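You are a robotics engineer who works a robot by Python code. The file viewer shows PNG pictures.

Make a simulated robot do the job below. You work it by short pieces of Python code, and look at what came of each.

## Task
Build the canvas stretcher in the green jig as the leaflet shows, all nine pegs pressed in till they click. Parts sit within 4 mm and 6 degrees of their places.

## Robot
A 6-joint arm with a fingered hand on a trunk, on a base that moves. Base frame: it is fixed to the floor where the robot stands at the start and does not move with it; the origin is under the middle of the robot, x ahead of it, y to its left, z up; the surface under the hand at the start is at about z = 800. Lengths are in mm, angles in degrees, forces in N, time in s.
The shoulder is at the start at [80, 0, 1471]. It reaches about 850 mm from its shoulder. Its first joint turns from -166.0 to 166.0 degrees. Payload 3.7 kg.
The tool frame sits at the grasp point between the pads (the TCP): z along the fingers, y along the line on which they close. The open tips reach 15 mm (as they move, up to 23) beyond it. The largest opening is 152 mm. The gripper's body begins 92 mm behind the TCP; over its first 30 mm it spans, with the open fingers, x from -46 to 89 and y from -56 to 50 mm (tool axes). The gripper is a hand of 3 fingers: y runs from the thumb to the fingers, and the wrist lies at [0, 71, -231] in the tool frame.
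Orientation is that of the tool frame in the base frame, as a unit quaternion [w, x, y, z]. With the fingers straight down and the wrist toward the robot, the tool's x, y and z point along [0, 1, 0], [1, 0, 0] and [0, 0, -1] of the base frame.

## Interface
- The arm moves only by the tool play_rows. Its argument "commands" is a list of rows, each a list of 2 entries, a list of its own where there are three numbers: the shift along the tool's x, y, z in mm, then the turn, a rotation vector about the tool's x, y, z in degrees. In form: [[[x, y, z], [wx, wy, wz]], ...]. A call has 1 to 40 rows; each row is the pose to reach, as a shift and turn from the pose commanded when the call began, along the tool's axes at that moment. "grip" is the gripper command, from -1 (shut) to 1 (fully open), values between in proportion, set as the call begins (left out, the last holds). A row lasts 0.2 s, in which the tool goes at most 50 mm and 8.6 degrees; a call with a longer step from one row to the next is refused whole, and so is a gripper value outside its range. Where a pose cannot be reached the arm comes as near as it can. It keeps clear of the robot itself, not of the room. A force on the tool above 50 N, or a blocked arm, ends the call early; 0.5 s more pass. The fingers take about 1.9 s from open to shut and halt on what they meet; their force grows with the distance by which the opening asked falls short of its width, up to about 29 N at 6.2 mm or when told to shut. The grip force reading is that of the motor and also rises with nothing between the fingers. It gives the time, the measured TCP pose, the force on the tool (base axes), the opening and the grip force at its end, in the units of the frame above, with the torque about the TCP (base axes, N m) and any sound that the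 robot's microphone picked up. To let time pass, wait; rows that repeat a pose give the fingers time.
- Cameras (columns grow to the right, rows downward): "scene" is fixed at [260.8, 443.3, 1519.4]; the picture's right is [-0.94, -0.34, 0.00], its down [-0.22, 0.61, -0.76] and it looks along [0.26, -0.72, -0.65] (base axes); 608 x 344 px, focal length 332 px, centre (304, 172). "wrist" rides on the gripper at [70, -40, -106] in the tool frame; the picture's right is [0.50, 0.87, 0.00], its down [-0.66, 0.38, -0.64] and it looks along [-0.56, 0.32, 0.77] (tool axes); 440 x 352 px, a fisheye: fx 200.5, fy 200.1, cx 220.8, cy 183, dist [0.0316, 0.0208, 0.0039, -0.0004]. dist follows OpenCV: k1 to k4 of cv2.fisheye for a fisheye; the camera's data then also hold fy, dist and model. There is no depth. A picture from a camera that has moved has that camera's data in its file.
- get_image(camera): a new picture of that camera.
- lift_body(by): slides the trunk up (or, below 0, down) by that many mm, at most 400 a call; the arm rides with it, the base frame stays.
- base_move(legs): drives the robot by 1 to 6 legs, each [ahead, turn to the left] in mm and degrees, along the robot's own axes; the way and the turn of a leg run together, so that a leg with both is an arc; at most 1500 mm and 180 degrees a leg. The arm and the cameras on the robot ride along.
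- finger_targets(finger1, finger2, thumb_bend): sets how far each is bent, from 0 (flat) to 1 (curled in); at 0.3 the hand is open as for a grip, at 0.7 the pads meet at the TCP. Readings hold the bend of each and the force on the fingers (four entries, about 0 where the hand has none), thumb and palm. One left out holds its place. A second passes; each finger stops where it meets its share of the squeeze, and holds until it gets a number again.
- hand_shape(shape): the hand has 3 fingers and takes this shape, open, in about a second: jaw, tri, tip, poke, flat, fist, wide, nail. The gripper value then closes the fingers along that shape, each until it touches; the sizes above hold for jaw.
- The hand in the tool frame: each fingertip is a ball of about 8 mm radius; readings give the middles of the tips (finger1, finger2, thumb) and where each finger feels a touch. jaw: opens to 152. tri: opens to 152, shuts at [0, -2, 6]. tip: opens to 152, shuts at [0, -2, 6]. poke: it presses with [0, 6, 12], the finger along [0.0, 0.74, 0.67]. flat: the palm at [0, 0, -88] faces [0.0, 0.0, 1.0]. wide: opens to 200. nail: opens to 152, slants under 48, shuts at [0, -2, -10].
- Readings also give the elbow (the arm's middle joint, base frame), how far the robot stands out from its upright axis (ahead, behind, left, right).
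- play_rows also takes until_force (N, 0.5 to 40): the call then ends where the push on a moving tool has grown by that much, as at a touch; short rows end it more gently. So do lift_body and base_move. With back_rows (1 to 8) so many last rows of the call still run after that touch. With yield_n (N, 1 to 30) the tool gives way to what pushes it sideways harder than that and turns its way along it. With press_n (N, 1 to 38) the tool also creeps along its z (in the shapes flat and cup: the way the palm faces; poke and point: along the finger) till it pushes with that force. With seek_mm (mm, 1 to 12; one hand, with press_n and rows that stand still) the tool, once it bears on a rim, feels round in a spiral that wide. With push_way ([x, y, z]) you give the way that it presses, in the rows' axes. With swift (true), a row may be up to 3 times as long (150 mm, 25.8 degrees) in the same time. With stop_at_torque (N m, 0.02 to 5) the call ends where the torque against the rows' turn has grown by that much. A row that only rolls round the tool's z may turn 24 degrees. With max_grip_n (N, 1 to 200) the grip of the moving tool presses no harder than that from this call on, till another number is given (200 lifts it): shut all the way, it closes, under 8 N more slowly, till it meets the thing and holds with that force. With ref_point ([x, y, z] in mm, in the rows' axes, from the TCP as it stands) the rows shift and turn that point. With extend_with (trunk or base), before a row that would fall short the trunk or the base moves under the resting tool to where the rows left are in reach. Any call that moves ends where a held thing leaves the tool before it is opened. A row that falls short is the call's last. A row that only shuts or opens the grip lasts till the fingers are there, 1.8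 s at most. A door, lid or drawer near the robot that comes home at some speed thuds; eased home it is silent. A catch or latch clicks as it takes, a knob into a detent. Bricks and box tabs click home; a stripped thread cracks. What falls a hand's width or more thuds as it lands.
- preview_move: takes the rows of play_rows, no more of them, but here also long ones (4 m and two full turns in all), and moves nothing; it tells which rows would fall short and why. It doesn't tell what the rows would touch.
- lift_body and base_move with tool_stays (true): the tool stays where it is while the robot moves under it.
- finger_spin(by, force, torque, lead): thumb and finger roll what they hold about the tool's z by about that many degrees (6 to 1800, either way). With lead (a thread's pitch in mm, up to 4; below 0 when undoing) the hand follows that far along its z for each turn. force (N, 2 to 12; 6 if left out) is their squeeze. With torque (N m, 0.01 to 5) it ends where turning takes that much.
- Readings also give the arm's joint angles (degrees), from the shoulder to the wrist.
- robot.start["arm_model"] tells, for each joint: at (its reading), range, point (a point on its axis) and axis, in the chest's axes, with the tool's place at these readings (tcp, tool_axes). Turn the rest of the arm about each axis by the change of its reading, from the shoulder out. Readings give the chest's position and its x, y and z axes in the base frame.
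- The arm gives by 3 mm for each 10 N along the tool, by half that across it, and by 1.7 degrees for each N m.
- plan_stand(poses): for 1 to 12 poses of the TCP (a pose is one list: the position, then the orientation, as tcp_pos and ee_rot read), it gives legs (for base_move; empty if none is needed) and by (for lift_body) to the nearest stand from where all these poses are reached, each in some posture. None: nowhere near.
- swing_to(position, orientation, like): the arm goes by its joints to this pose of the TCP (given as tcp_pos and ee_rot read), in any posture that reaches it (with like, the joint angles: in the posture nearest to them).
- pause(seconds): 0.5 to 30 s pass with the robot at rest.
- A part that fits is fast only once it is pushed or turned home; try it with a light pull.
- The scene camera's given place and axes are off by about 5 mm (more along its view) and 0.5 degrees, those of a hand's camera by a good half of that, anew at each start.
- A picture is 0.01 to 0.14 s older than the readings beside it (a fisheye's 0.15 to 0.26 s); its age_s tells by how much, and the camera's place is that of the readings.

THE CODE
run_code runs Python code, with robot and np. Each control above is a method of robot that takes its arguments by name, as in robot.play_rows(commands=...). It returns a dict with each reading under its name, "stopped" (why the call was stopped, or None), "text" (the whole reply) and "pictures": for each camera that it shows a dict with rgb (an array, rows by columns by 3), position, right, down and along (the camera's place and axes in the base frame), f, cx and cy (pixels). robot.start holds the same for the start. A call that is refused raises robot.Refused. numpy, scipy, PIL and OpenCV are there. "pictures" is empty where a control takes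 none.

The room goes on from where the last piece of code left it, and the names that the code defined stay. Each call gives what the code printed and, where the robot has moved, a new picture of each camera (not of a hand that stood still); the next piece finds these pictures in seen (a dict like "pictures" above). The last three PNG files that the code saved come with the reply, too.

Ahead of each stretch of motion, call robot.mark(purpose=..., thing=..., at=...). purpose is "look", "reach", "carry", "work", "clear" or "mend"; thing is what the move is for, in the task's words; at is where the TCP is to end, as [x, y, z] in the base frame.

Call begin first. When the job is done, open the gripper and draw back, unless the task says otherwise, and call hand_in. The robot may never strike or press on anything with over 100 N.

Request:
begin()

```text
The code runs in /workdir/runs/start0.
time: 0.0
tcp_pos: [544.6, -251.3, 1112.4]
ee_rot: [0.001, 0.707, 0.707, 0.0]
contact_force: [0.5, 0.4, 0.3]
moment: [0.01, -0.01, 0.0]
opening: 151.9
finger_force: 0.2
shape: jaw
bend: [0.3, 0.3, 0.3]
finger forces: [0.0, 0.0, 0.0, 0.0, 0.0, 0.0]
fingertips: [[73.0, 41.8, 6.1], [-72.7, 42.0, 5.6], [0.2, -83.8, 6.1]]
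joint angles: [25.1, 76.8, 0.0, 2.3, -17.5, -115.2, -27.4]
elbow: [387.8, -145.8, 1427.6]
trunk travel left (down, up): [-831.0, 9.0]
robot x, y, heading: [1.2, -0.6, 0.1]
stands out: [675.0, 268.0, 304.0, 336.0]
chest position: [0.7, -0.0, 1470.4]
chest axes: [[1.0, 0.0, 0.0], [0.0, 1.0, 0.0001], [0.0, -0.0001, 1.0]]
at 0 s; pictures: scene, wrist
```

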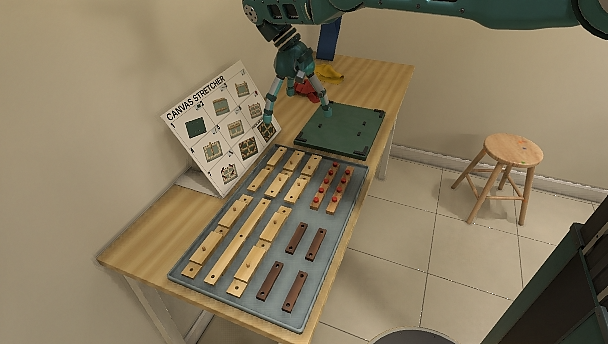

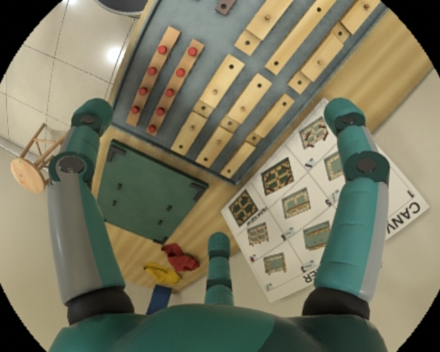

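```python
import numpy as np, cv2
from PIL import Image
print(robot.start.keys())
for k,v in robot.start.items():
    if k not in('pictures','text'): print(k, v)
P=robot.start['pictures']
for c in P:
    print(c,{k:v for k,v in P[c].items() if k!='rgb'})
def up(rgb,box,s,name):
    x0,y0,x1,y1=box
    im=Image.fromarray(rgb).crop(box).resize((int((x1-x0)*s),int((y1-y0)*s)),Image.BICUBIC); im.save(name); return im
up(P['scene']['rgb'],(150,50,300,205),7,'a.png')
up(P['scene']['rgb'],(160,90,400,340),5,'b.png')
up(P['wrist']['rgb'],(0,0,440,352),3,'c.png')
```

```text
dict_keys(['stopped', 'text', 'time', 'tcp_pos', 'ee_rot', 'contact_force', 'moment', 'opening', 'finger_force', 'shape', 'bend', 'finger forces', 'fingertips', 'joint angles', 'elbow', 'trunk travel left (down, up)', 'robot x, y, heading', 'stands out', 'chest position', 'chest axes', 'pictures', 'arm_model'])
stopped None
time 0.0
tcp_pos [544.6, -251.3, 1112.4]
ee_rot [0.001, 0.707, 0.707, 0.0]
contact_force [0.5, 0.4, 0.3]
moment [0.01, -0.01, 0.0]
opening 151.9
finger_force 0.2
shape jaw
bend [0.3, 0.3, 0.3]
finger forces [0.0, 0.0, 0.0, 0.0, 0.0, 0.0]
fingertips [[73.0, 41.8, 6.1], [-72.7, 42.0, 5.6], [0.2, -83.8, 6.1]]
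joint angles [25.1, 76.8, 0.0, 2.3, -17.5, -115.2, -27.4]
elbow [387.8, -145.8, 1427.6]
trunk travel left (down, up) [-831.0, 9.0]
robot x, y, heading [1.2, -0.6, 0.1]
stands out [675.0, 268.0, 304.0, 336.0]
chest position [0.7, -0.0, 1470.4]
chest axes [[1.0, 0.0, 0.0], [0.0, 1.0, 0.0001], [0.0, -0.0001, 1.0]]
arm_model {'at': [25.09, 76.79, 0.0, 2.29, -17.53, -115.17, -27.4], 'range': [[-164.0, 164.0], [-66.0, 124.0], [0.0, 0.0], [2.0, 147.0], [-164.0, 164.0], [-115.0, 55.0], [-172.0, 172.0]], 'point': [[79.9, 0.2, 98.3], [79.9, 0.1, 0.1], [170.2, -42.1, -23.3], [388.1, -144.2, -43.8], [456.6, -176.2, -94.1], [614.8, -250.3, -127.8], [569.9, -250.3, -181.5]], 'axis': [[0.0, -0.0001, -1.0], [-0.424, -0.9056, 0.0001], [0.0, 0.0, 0.0], [-0.424, -0.9056, 0.0001], [0.8892, -0.4164, -0.1894], [-0.3527, -0.8877, 0.2959], [-0.6418, -0.0006, -0.7669]], 'slides': [False, False, False, False, False, False, False], 'tcp': [544.4, -250.4, -358.4], 'tool_axes': [[-0.0003, 1.0, -0.0005], [1.0, 0.0003, 0.0013], [0.0013, -0.0005, -1.0]]}
scene {'position': array([ 260.8,  443.3, 1519.4]), 'right': array([-0.9398, -0.3418,  0.    ]), 'down': array([-0.2208,  0.6071, -0.7634]), 'along': array([ 0.2609, -0.7174, -0.646 ]), 'f': 332.2, 'cx': 304.0, 'cy': 172.0, 'age_s': 0.059}
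wrist {'position': array([ 505.2, -178.8, 1220. ]), 'right': array([8.662e-01, 4.997e-01, 8.000e-04]), 'down': array([ 0.3817, -0.6626,  0.6443]), 'along': array([ 0.3225, -0.5579, -0.7647]), 'f': 200.5, 'cx': 220.8, 'cy': 183.0, 'fy': 200.1, 'dist': array([ 0.0316,  0.0208,  0.0039, -0.0004]), 'model': 'fisheye', 'age_s': 0.233}
at 0 s; pictures: a.png, b.png, c.png
```

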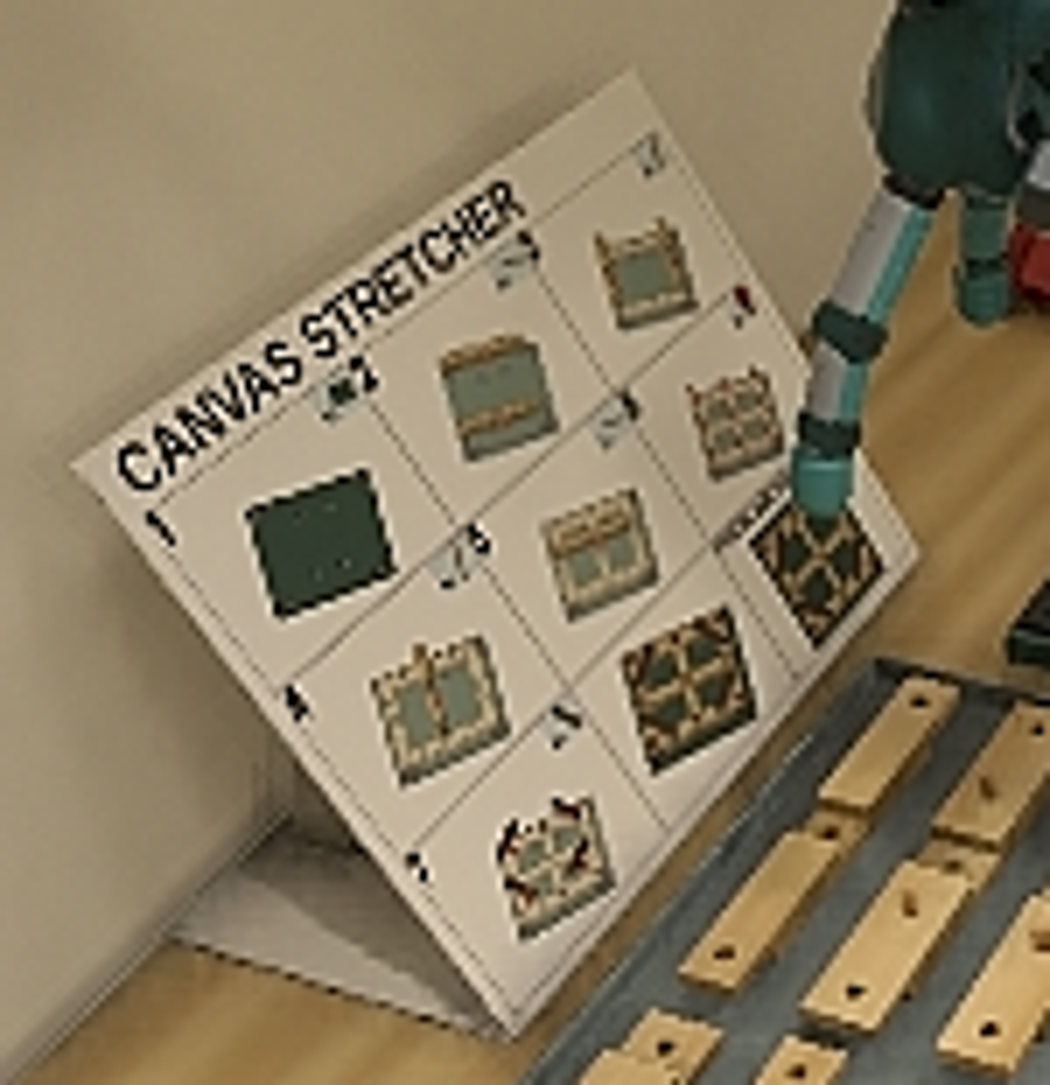

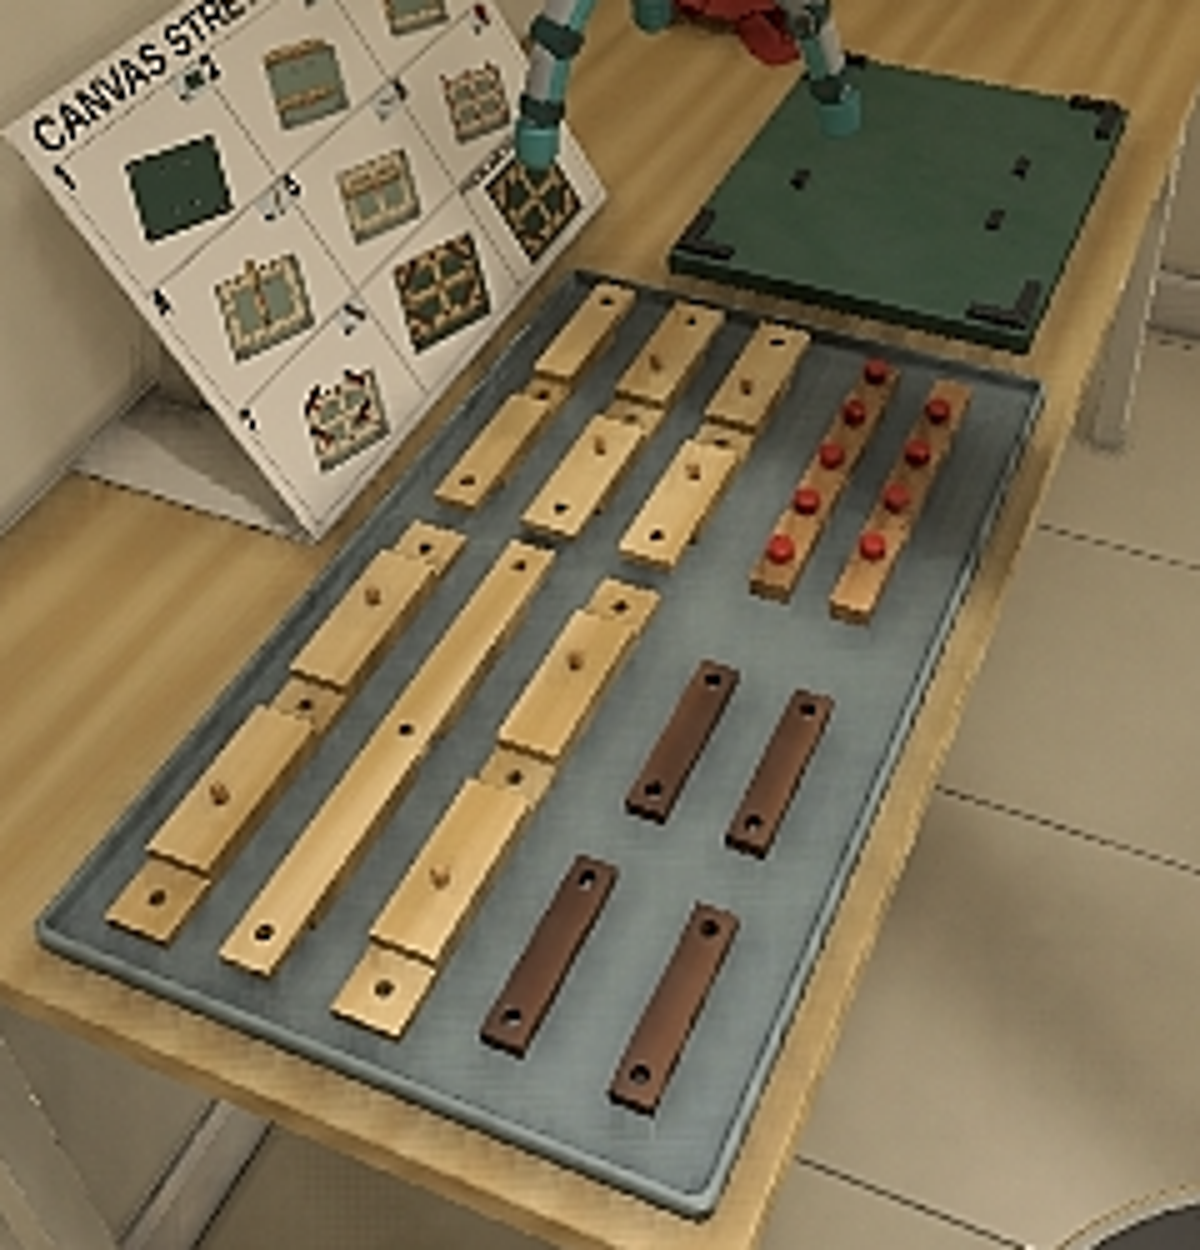

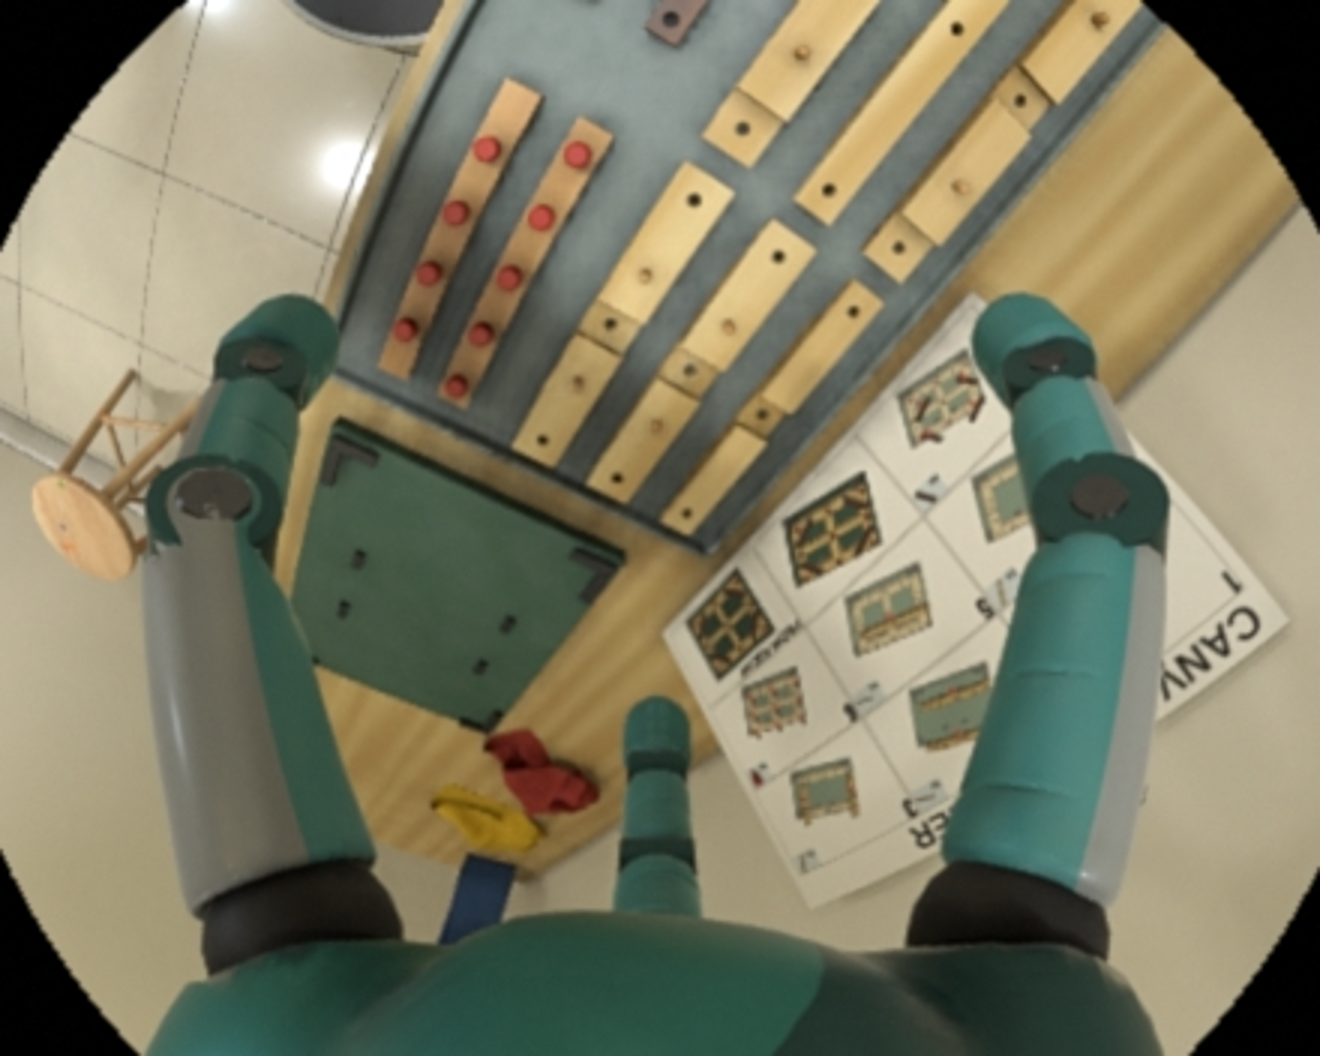

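```python
from scipy.spatial.transform import Rotation as Rot
from scipy.optimize import least_squares
def camR(c):
    return np.array([c['right'],c['down'],c['along']],float)
def proj(c,X):
    X=np.asarray(X,float); sh=X.shape[:-1]
    p=(X.reshape(-1,3)-c['position'])@camR(c).T
    if c.get('model')=='fisheye':
        r=np.hypot(p[:,0],p[:,1]); th=np.arctan2(r,p[:,2]); k=c['dist']
        td=th*(1+k[0]*th**2+k[1]*th**4+k[2]*th**6+k[3]*th**8)
        s=td/np.maximum(r,1e-9)
        uv=np.stack([c['cx']+c['f']*p[:,0]*s,c['cy']+c['fy']*p[:,1]*s],1)
    else:
        uv=np.stack([c['cx']+c['f']*p[:,0]/p[:,2],c['cy']+c['f']*p[:,1]/p[:,2]],1)
    return uv.reshape(sh+(2,))
def ray(c,uv):
    u,v=uv
    if c.get('model')=='fisheye':
        a=(u-c['cx'])/c['f']; b=(v-c['cy'])/c['fy']; td=np.hypot(a,b); k=c['dist']; th=td
        for i in range(30):
            th=td/(1+k[0]*th**2+k[1]*th**4+k[2]*th**6+k[3]*th**8)
        d=np.array([a/max(td,1e-9)*np.sin(th),b/max(td,1e-9)*np.sin(th),np.cos(th)])
    else:
        d=np.array([(u-c['cx'])/c['f'],(v-c['cy'])/c['f'],1.]); d/=np.linalg.norm(d)
    return d@camR(c)
def onz(c,uv,z):
    d=ray(c,uv); return c['position']+d*(z-c['position'][2])/d[2]
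def tri(obs):
    A=np.zeros((3,3));b=np.zeros(3)
    for c,uv in obs:
        d=ray(c,uv);M=np.eye(3)-np.outer(d,d);A+=M;b+=M@c['position']
    X=np.linalg.solve(A,b)
    return X,[np.round(proj(c,X)-uv,2) for c,uv in obs]
def plane_view(c,O,ex,ey,W,H,s,interp=cv2.INTER_CUBIC):
    a,b=np.meshgrid((np.arange(int(W*s))+.5)/s,(np.arange(int(H*s))+.5)/s)
    X=np.asarray(O,float)+a[...,None]*np.asarray(ex,float)+b[...,None]*np.asarray(ey,float)
    uv=proj(c,X).astype(np.float32)
    return cv2.remap(c['rgb'],uv[...,0],uv[...,1],interp)
def top(c,x0,x1,y0,y1,z,s,name=None,grid=50):
    # up = +x, left = +y
    im=plane_view(c,[x1,y1,z],[0,-1,0],[-1,0,0],y1-y0,x1-x0,s).copy()
    if grid:
        for x in np.arange(np.ceil(x0/grid)*grid,x1,grid):
            r=int((x1-x)*s); cv2.line(im,(0,r),(12,r),(255,255,255),1); cv2.putText(im,str(int(x)),(14,r+4),0,.4,(255,255,255),1)
            for y in np.arange(np.ceil(y0/grid)*grid,y1,grid):
                cv2.drawMarker(im,(int((y1-y)*s),r),(0,255,255),cv2.MARKER_CROSS,6,1)
        for y in np.arange(np.ceil(y0/grid)*grid,y1,grid):
            q=int((y1-y)*s); cv2.putText(im,str(int(y)),(q-12,12),0,.4,(255,255,255),1)
    if name: Image.fromarray(im).save(name)
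    return im
S0=P['scene'];W0=P['wrist']
def sb(x,y): return (160+x/5-.5,90+y/5-.5)
def sa(x,y): return (150+x/7-.5,50+y/7-.5)
def wc(x,y): return (x/3-.5,y/3-.5)
for n,a,b in [('leaf BL',sa(512,1040),wc(977,294)),('leaf BR',sa(920,548),wc(663,633)),('leaf TL',sa(70,465),wc(1290,620)),('leaf TR',sa(633,68),wc(812,908)),
 ('h1',sb(656,535),wc(694,200)),('h2',sb(778,342),wc(543,440)),('h3',sb(620,606),wc(742,129)),('h4',sb(425,548),wc(898,247)),('h5',sb(608,301),wc(686,513)),('peg',sb(873,543),wc(486,148)),('peg2',sb(875,370),wc(456,387)),('br',sb(712,679),wc(670,19)),('jig',sb(1020,165),wc(344,609)),('jig',sb(800,178),wc(507,623))]:
    print(n,*tri([(S0,a),(W0,b)]))
top(S0,250,800,-750,250,815,1.5,'a.png');top(W0,250,800,-750,250,815,1.5,'b.png');
```

```text
leaf BL [ 748.63684887 -152.60246177  804.66591798] [array([-1.91, -1.19]), array([-2.51, -1.79])]
leaf BR [ 738.42399309 -590.07909837  792.98072857] [array([-0.73, -0.14]), array([-0.91, -0.26])]
leaf TL [ 892.26490719 -155.98482888 1064.98682839] [array([-0.84, -2.41]), array([-1.42, -3.62])]
leaf TR [ 854.16326835 -543.39179712 1078.63439669] [array([ 0.26, -1.16]), array([ 0.47, -1.54])]
h1 [ 544.46740867 -213.086093    819.1666971 ] [array([-0.77, -0.04]), array([-1.23, -0.21])]
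h2 [ 537.66482158 -427.23834054  810.62569873] [array([-0.35,  0.13]), array([-0.56,  0.12])]
h3 [ 546.18233685 -158.73485488  811.44212762] [array([-1.02, -0.11]), array([-1.58, -0.37])]
h4 [ 675.96064749 -163.41561853  811.91100091] [array([-1.19, -0.51]), array([-1.68, -0.88])]
h5 [ 670.51164067 -433.29925706  809.54295371] [array([-0.86, -0.16]), array([-1.2 , -0.34])]
peg [ 416.59353194 -242.19895879  828.05452383] [array([-0.28,  0.1 ]), array([-0.49,  0.09])]
peg2 [ 461.33740821 -409.14985138  820.94700524] [array([ 0.16, -0.02]), array([0.22, 0.03])]
br [ 475.02420659 -122.82826215  814.32193681] [array([-0.73,  0.02]), array([-1.17, -0.14])]
jig [ 425.21327496 -705.9573318   818.16267588] [array([ 0.46, -0.49]), array([ 0.64, -0.49])]
jig [ 591.18727509 -652.10539421  800.15854957] [array([ 0.38, -0.05]), array([0.48, 0.02])]
at 0 s; pictures: a.png, b.png
```

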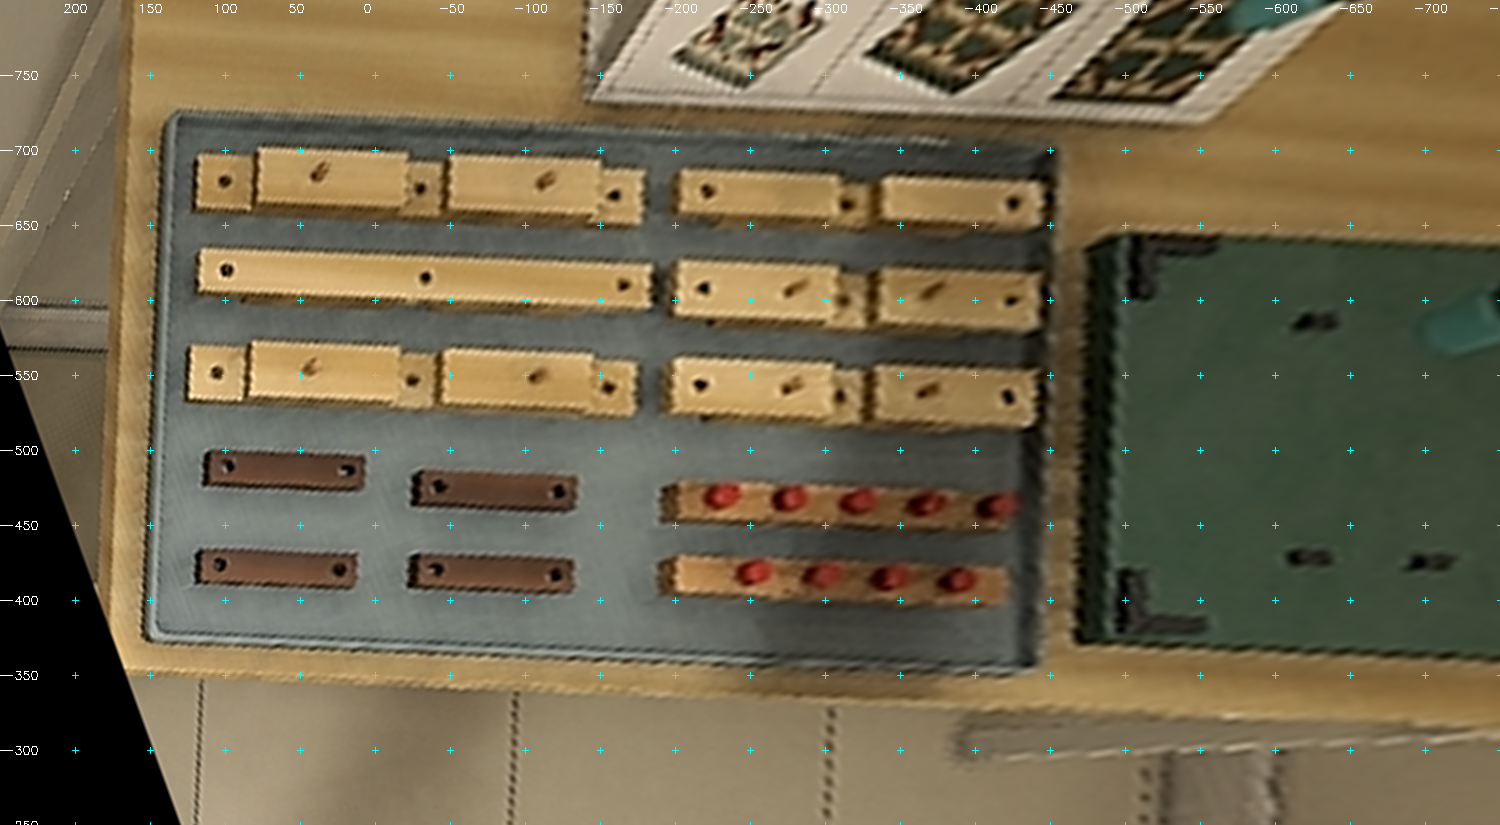

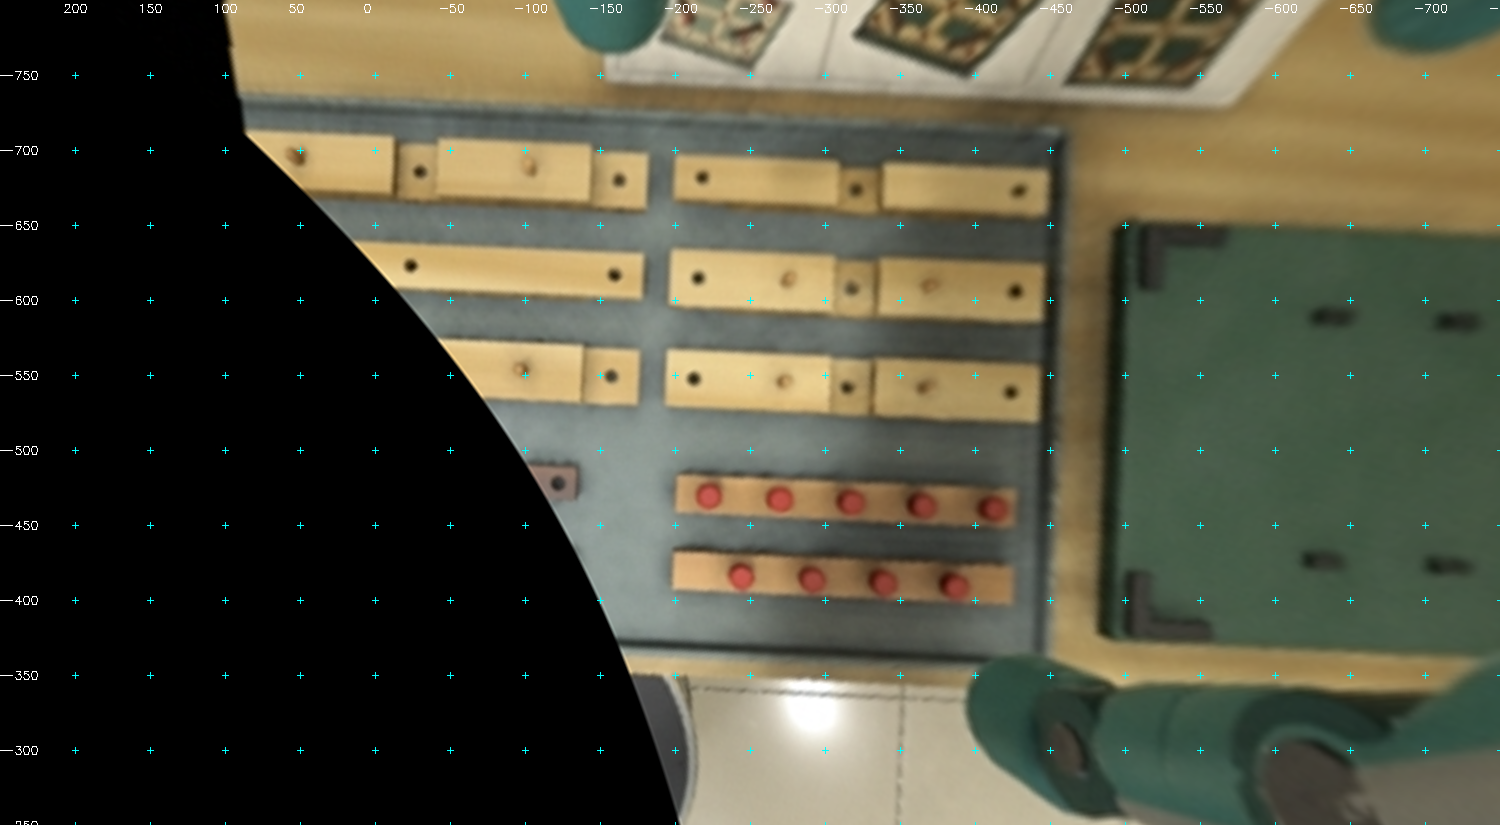

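```python
def quadview(c,corners_uv,W,H,name=None):
    # homography in ray space (TL,TR,BR,BL)
    ds=np.array([ray(c,u) for u in corners_uv]); m=ds.mean(0); m/=np.linalg.norm(m)
    e1=np.cross(m,[0,0,1.]);e1/=np.linalg.norm(e1);e2=np.cross(m,e1)
    q=np.stack([ds@e1/(ds@m),ds@e2/(ds@m)],1)
    Hm=cv2.getPerspectiveTransform(np.float32([[0,0],[W,0],[W,H],[0,H]]),np.float32(q))
    a,b=np.meshgrid(np.arange(W)+.5,np.arange(H)+.5)
    h=np.stack([a,b,np.ones_like(a)],-1)@Hm.T
    X=c['position']+100*(m+(h[...,0]/h[...,2])[...,None]*e1+(h[...,1]/h[...,2])[...,None]*e2)
    uv=proj(c,X).astype(np.float32)
    im=cv2.remap(c['rgb'],uv[...,0],uv[...,1],cv2.INTER_LANCZOS4)
    if name: Image.fromarray(im).save(name)
    return im
quadview(S0,[sa(70,465),sa(633,68),sa(920,548),sa(512,1040)],1400,1000,'a.png')
quadview(W0,[wc(1290,620),wc(812,908),wc(663,633),wc(977,294)],1400,1000,'b.png');
g=[robot.get_image(camera='scene') for i in range(2)]
print(g[0].keys())
a=g[0]['pictures']['scene']['rgb'].astype(float);b=g[1]['pictures']['scene']['rgb'].astype(float);print(np.std(a-b), g[1].get('time'))
```

```text
dict_keys(['stopped', 'text', 'taken', 'pictures'])
1.0846729705696798 None
at 0 s; pictures: a.png, b.png
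```

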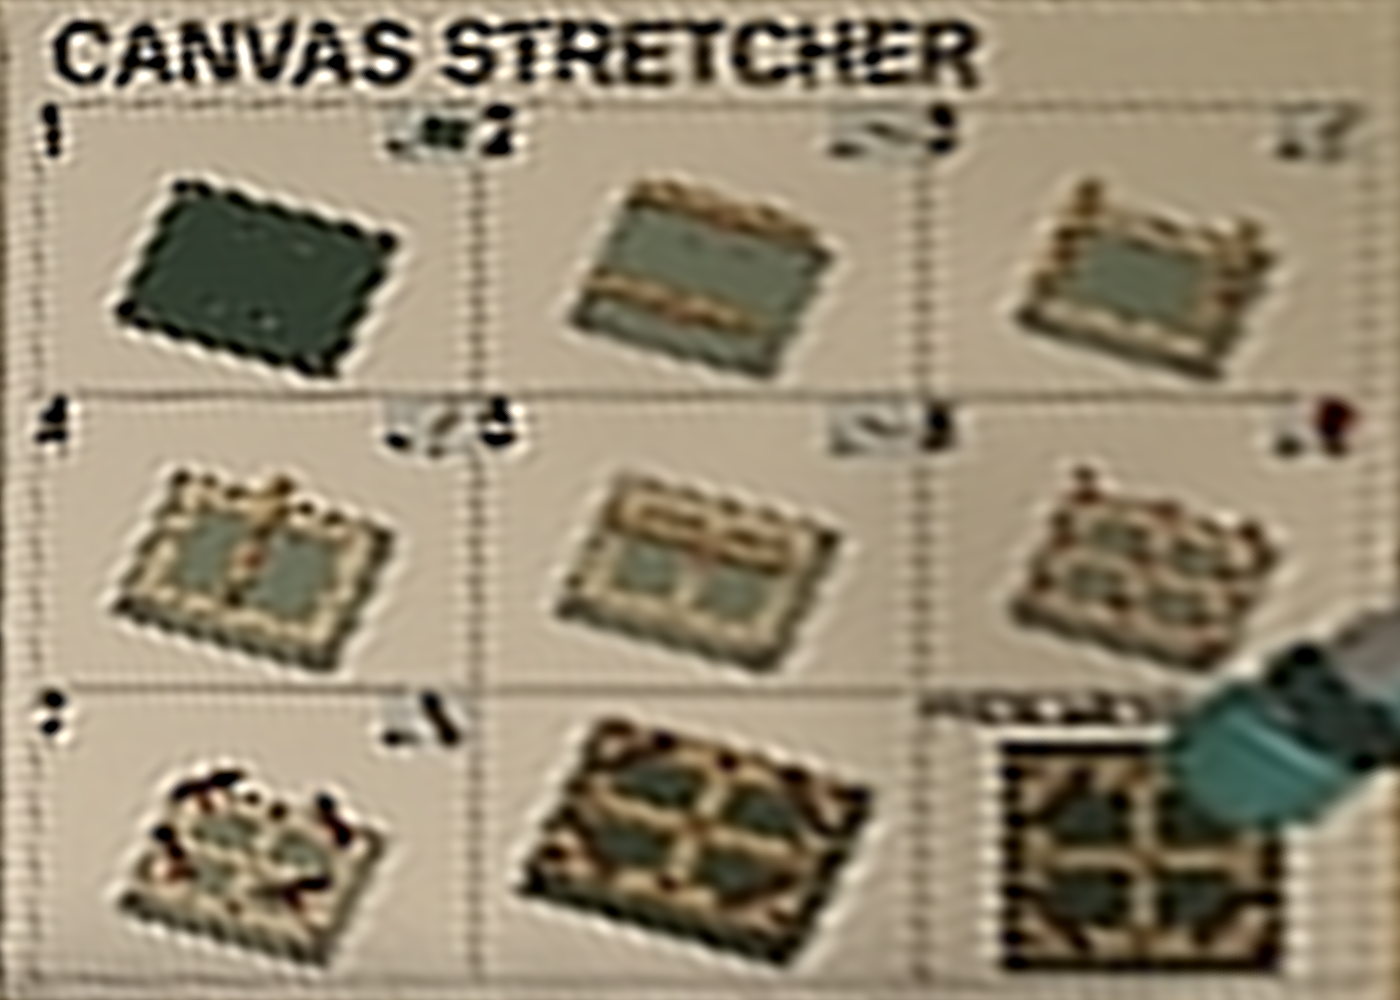

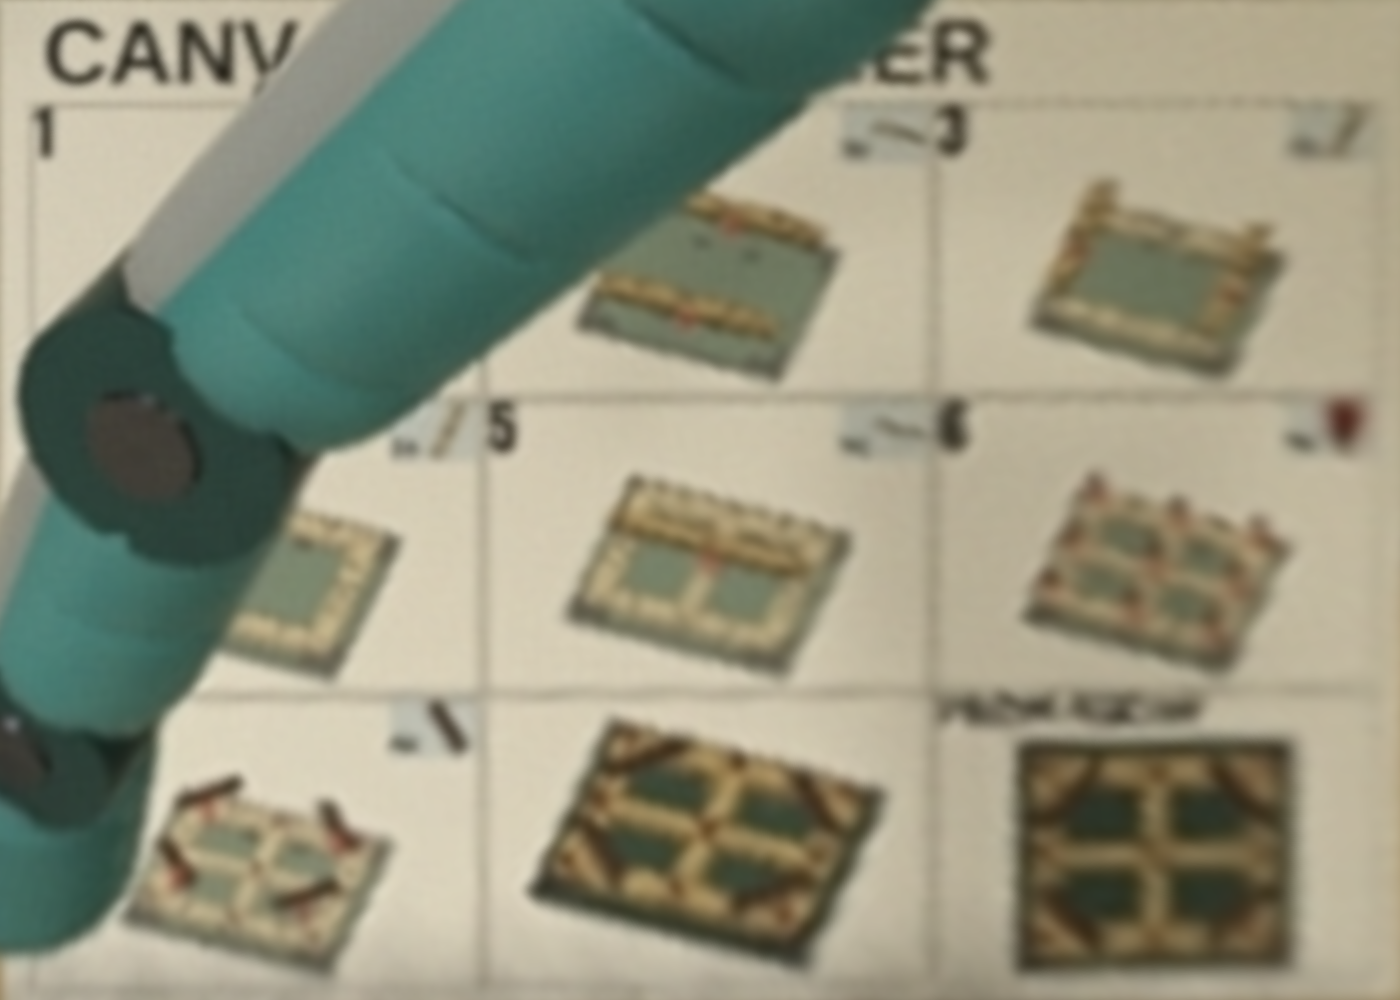

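```python
AM=robot.start['arm_model']
q0=np.array(AM['at']);AX=np.array(AM['axis']);PT=np.array(AM['point']);RG=np.array(AM['range'])
T0p=np.array(AM['tcp']);T0R=np.array(AM['tool_axes']).T
IDX=[0,1,3,4,5,6]
def fk(q,pts=False):
    R=np.eye(3);t=np.zeros(3);out=[];axs=[]
    for i in IDX:
        out.append(R@PT[i]+t);a=AX[i]/np.linalg.norm(AX[i]);axs.append(R@a)
        Ri=cv2.Rodrigues(a*np.radians(q[i]-q0[i]))[0]
        t=t+R@(PT[i]-Ri@PT[i]);R=R@Ri
    if pts: return R@T0p+t,R@T0R,np.array(out),np.array(axs)
    return R@T0p+t,R@T0R
RD=np.array([[0,1,0],[1,0,0],[0,0,-1.]]).T
def Rz(a): return Rot.from_euler('z',a,degrees=True).as_matrix()
def Ryaw(a): return Rz(a)@RD
def ik(p,R,qi,it=40,clip=True):
    q=np.array(qi,float)
    for k in range(it):
        pp,RR,pts,axs=fk(q,True)
        e=np.r_[p-pp,200*cv2.Rodrigues(R@RR.T)[0].ravel()]
        if np.linalg.norm(e)<.3: break
        J=np.r_[np.cross(axs,pp-pts).T,200*axs.T]
        dq=np.degrees(np.linalg.solve(J.T@J+25*np.eye(6),J.T@e))
        dq*=min(1,25/np.abs(dq).max())
        q[IDX]+=dq
        if clip:q=np.clip(q,RG[:,0],RG[:,1])
    return q,np.linalg.norm(e)
def margin(q): return np.min(np.minimum(q-RG[:,0],RG[:,1]-q)[IDX])
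print(fk(q0,True))
print('stool',onz(S0,(469,223),0),onz(S0,(522,225),0),onz(S0,(453,188),0),'base rim',onz(S0,(410,327),250),onz(S0,(370,343),250),onz(S0,(410,327),350))
print('legs',onz(S0,(381,178),0))
for dz in (-150,-300,-450,-600):
  for r in (450,550,650,750):
    s=''
    p=np.array([r,0,830-1470.-dz])
    q,e=ik(p,Ryaw(0),q0,100)
    res={}
    for sg in(1,-1):
        qq=q.copy()
        for a in range(0,200,15):
            qq,e=ik(p,Ryaw(sg*a),qq)
            res[sg*a]=(e,margin(qq),qq.copy())
    print(dz,r,np.round(q),' '.join(f'{a}:{int(res[a][1]) if res[a][0]<1 else "X"}' for a in sorted(res)))
top(S0,300,750,-950,-430,812,2.5,'a.png');top(W0,300,750,-950,-430,812,2.5,'b.png');
```

```text
(array([ 544.4, -250.4, -358.4]), array([[-3.0e-04,  1.0e+00,  1.3e-03],
       [ 1.0e+00,  3.0e-04, -5.0e-04],
       [-5.0e-04,  1.3e-03, -1.0e+00]]), array([[ 7.990e+01,  2.000e-01,  9.830e+01],
       [ 7.990e+01,  1.000e-01,  1.000e-01],
       [ 3.881e+02, -1.442e+02, -4.380e+01],
       [ 4.566e+02, -1.762e+02, -9.410e+01],
       [ 6.148e+02, -2.503e+02, -1.278e+02],
       [ 5.699e+02, -2.503e+02, -1.815e+02]]), array([[ 0.00000000e+00, -9.99999995e-05, -9.99999995e-01],
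       [-4.24023880e-01, -9.05651003e-01,  1.00005632e-04],
       [-4.24023880e-01, -9.05651003e-01,  1.00005632e-04],
       [ 8.89227584e-01, -4.16412917e-01, -1.89405875e-01],
       [-3.52706104e-01, -8.87715362e-01,  2.95905121e-01],
       [-6.41786134e-01, -5.99987037e-04, -7.66883432e-01]]))
stool [ -216.57299883 -1137.35061136     0.        ] [ -513.06049676 -1228.56921962     0.        ] [ -120.31018461 -1429.257693       0.        ] base rim [  80.94167527 -244.72812814  250.        ] [ 212.57309371 -134.36930426  250.        ] [  95.11044199 -190.52707819  350.        ]
legs [  350.79027588 -1365.96568577     0.        ]
-150 450 [   7.   53.    0.   29. -164. -105.  168.] -195:X -180:X -165:X -150:X -135:X -120:X -105:X -90:X -75:X -60:X -45:X -30:X -15:X 0:X 15:X 30:X 45:X 60:X 75:X 90:X 105:X 120:X 135:X 150:X 165:X 180:X 195:9
-150 550 [   6.   56.    0.   28. -164. -104.  168.] -195:X -180:X -165:X -150:X -135:X -120:X -105:X -90:X -75:X -60:X -45:X -30:X -15:X 0:X 15:X 30:X 45:X 60:X 75:X 90:X 105:X 120:X 135:X 150:X 165:X 180:X 195:9
-150 650 [   0.   67.    0.    2.   -0. -102.   -0.] -195:12 -180:X -165:X -150:X -135:X -120:X -105:X -90:X -75:X -60:X -45:X -30:X -15:X 0:X 15:X 30:X 45:X 60:X 75:X 90:X 105:X 120:X 135:X 150:X 165:X 180:X 195:12
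-150 750 [   0.   70.    0.    2.   -0. -102.   -0.] -195:X -180:X -165:X -150:X -135:X -120:X -105:X -90:X -75:X -60:X -45:X -30:X -15:X 0:X 15:X 30:X 45:X 60:X 75:X 90:X 105:X 120:X 135:X 150:X 165:X 180:X 195:X
-300 450 [   6.   65.    0.   30. -164. -105.  168.] -195:X -180:X -165:X -150:X -135:X -120:X -105:X -90:X -75:X -60:X -45:X -30:X -15:X 0:X 15:X 30:X 45:X 60:X 75:X 90:X 105:X 120:X 135:X 150:X 165:X 180:X 195:2
-300 550 [   6.   67.    0.   27. -164. -105.  168.] -195:X -180:X -165:3 -150:13 -135:10 -120:X -105:X -90:X -75:X -60:X -45:X -30:X -15:X 0:X 15:X 30:X 45:X 60:X 75:X 90:X 105:X 120:X 135:X 150:X 165:X 180:X 195:3
-300 650 [   0.   70.    0.   27.   -0. -115.   -0.] -195:6 -180:X -165:X -150:X -135:X -120:X -105:X -90:X -75:X -60:X -45:X -30:X -15:X 0:X 15:X 30:X 45:X 60:X 75:7 90:9 105:14 120:19 135:24 150:20 165:6 180:X 195:X
-300 750 [   0.   82.    0.    2.   -0. -103.   -0.] -195:X -180:X -165:X -150:X -135:X -120:X -105:X -90:X -75:X -60:X -45:X -30:X -15:X 0:X 15:X 30:X 45:X 60:X 75:X 90:X 105:X 120:X 135:X 150:X 165:X 180:X 195:X
-450 450 [   6.   91.    0.    2. -164. -115.  172.] -195:X -180:X -165:X -150:X -135:X -120:X -105:X -90:X -75:X -60:X -45:X -30:X -15:X 0:X 15:X 30:X 45:X 60:X 75:X 90:X 105:X 120:X 135:X 150:X 165:X 180:X 195:X
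-450 550 [   5.   90.    0.    2. -163. -115.  172.] -195:X -180:X -165:X -150:X -135:X -120:X -105:X -90:X -75:X -60:X -45:X -30:X -15:X 0:X 15:X 30:X 45:X 60:X 75:X 90:X 105:X 120:X 135:X 150:X 165:X 180:X 195:X
-450 650 [   0.   85.    0.   27.   -0. -115.   -0.] -195:2 -180:X -165:X -150:X -135:X -120:X -105:X -90:X -75:X -60:X -45:X -30:X -15:X 0:X 15:X 30:X 45:X 60:X 75:X 90:X 105:X 120:X 135:X 150:X 165:X 180:X 195:2
-450 750 [   0.   95.    0.    2.   -0. -105.   -0.] -195:X -180:X -165:8 -150:X -135:X -120:X -105:X -90:X -75:X -60:X -45:X -30:X -15:X 0:X 15:X 30:X 45:X 60:X 75:X 90:X 105:X 120:X 135:X 150:X 165:8 180:X 195:X
-600 450 [   5.  107.    0.    2. -164. -115.  172.] -195:X -180:X -165:X -150:X -135:X -120:X -105:X -90:X -75:X -60:X -45:X -30:X -15:X 0:X 15:X 30:X 45:X 60:X 75:X 90:X 105:X 120:X 135:X 150:X 165:X 180:X 195:X
-600 550 [   0.  124.    0.    2.   -0. -115.   -0.] -195:X -180:X -165:X -150:X -135:X -120:X -105:X -90:X -75:X -60:X -45:X -30:X -15:X 0:X 15:X 30:X 45:X 60:X 75:X 90:X 105:X 120:X 135:X 150:X 165:X 180:X 195:X
-600 650 [   0.  113.    0.    9.   -0. -115.   -0.] -195:0 -180:X -165:X -150:X -135:X -120:X -105:X -90:1 -75:X -60:X -45:X -30:X -15:X 0:X 15:X 30:X 45:X 60:X 75:X 90:1 105:X 120:X 135:X 150:X 165:X 180:X 195:0
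-600 750 [   0.   96.    0.   37.   -0. -115.   -0.] -195:X -180:X -165:X -150:X -135:X -120:X -105:X -90:X -75:X -60:X -45:X -30:X -15:X 0:X 15:X 30:X 45:X 60:X 75:X 90:X 105:X 120:X 135:X 150:X 165:X 180:X 195:X
at 0 s; pictures: a.png, b.png
```

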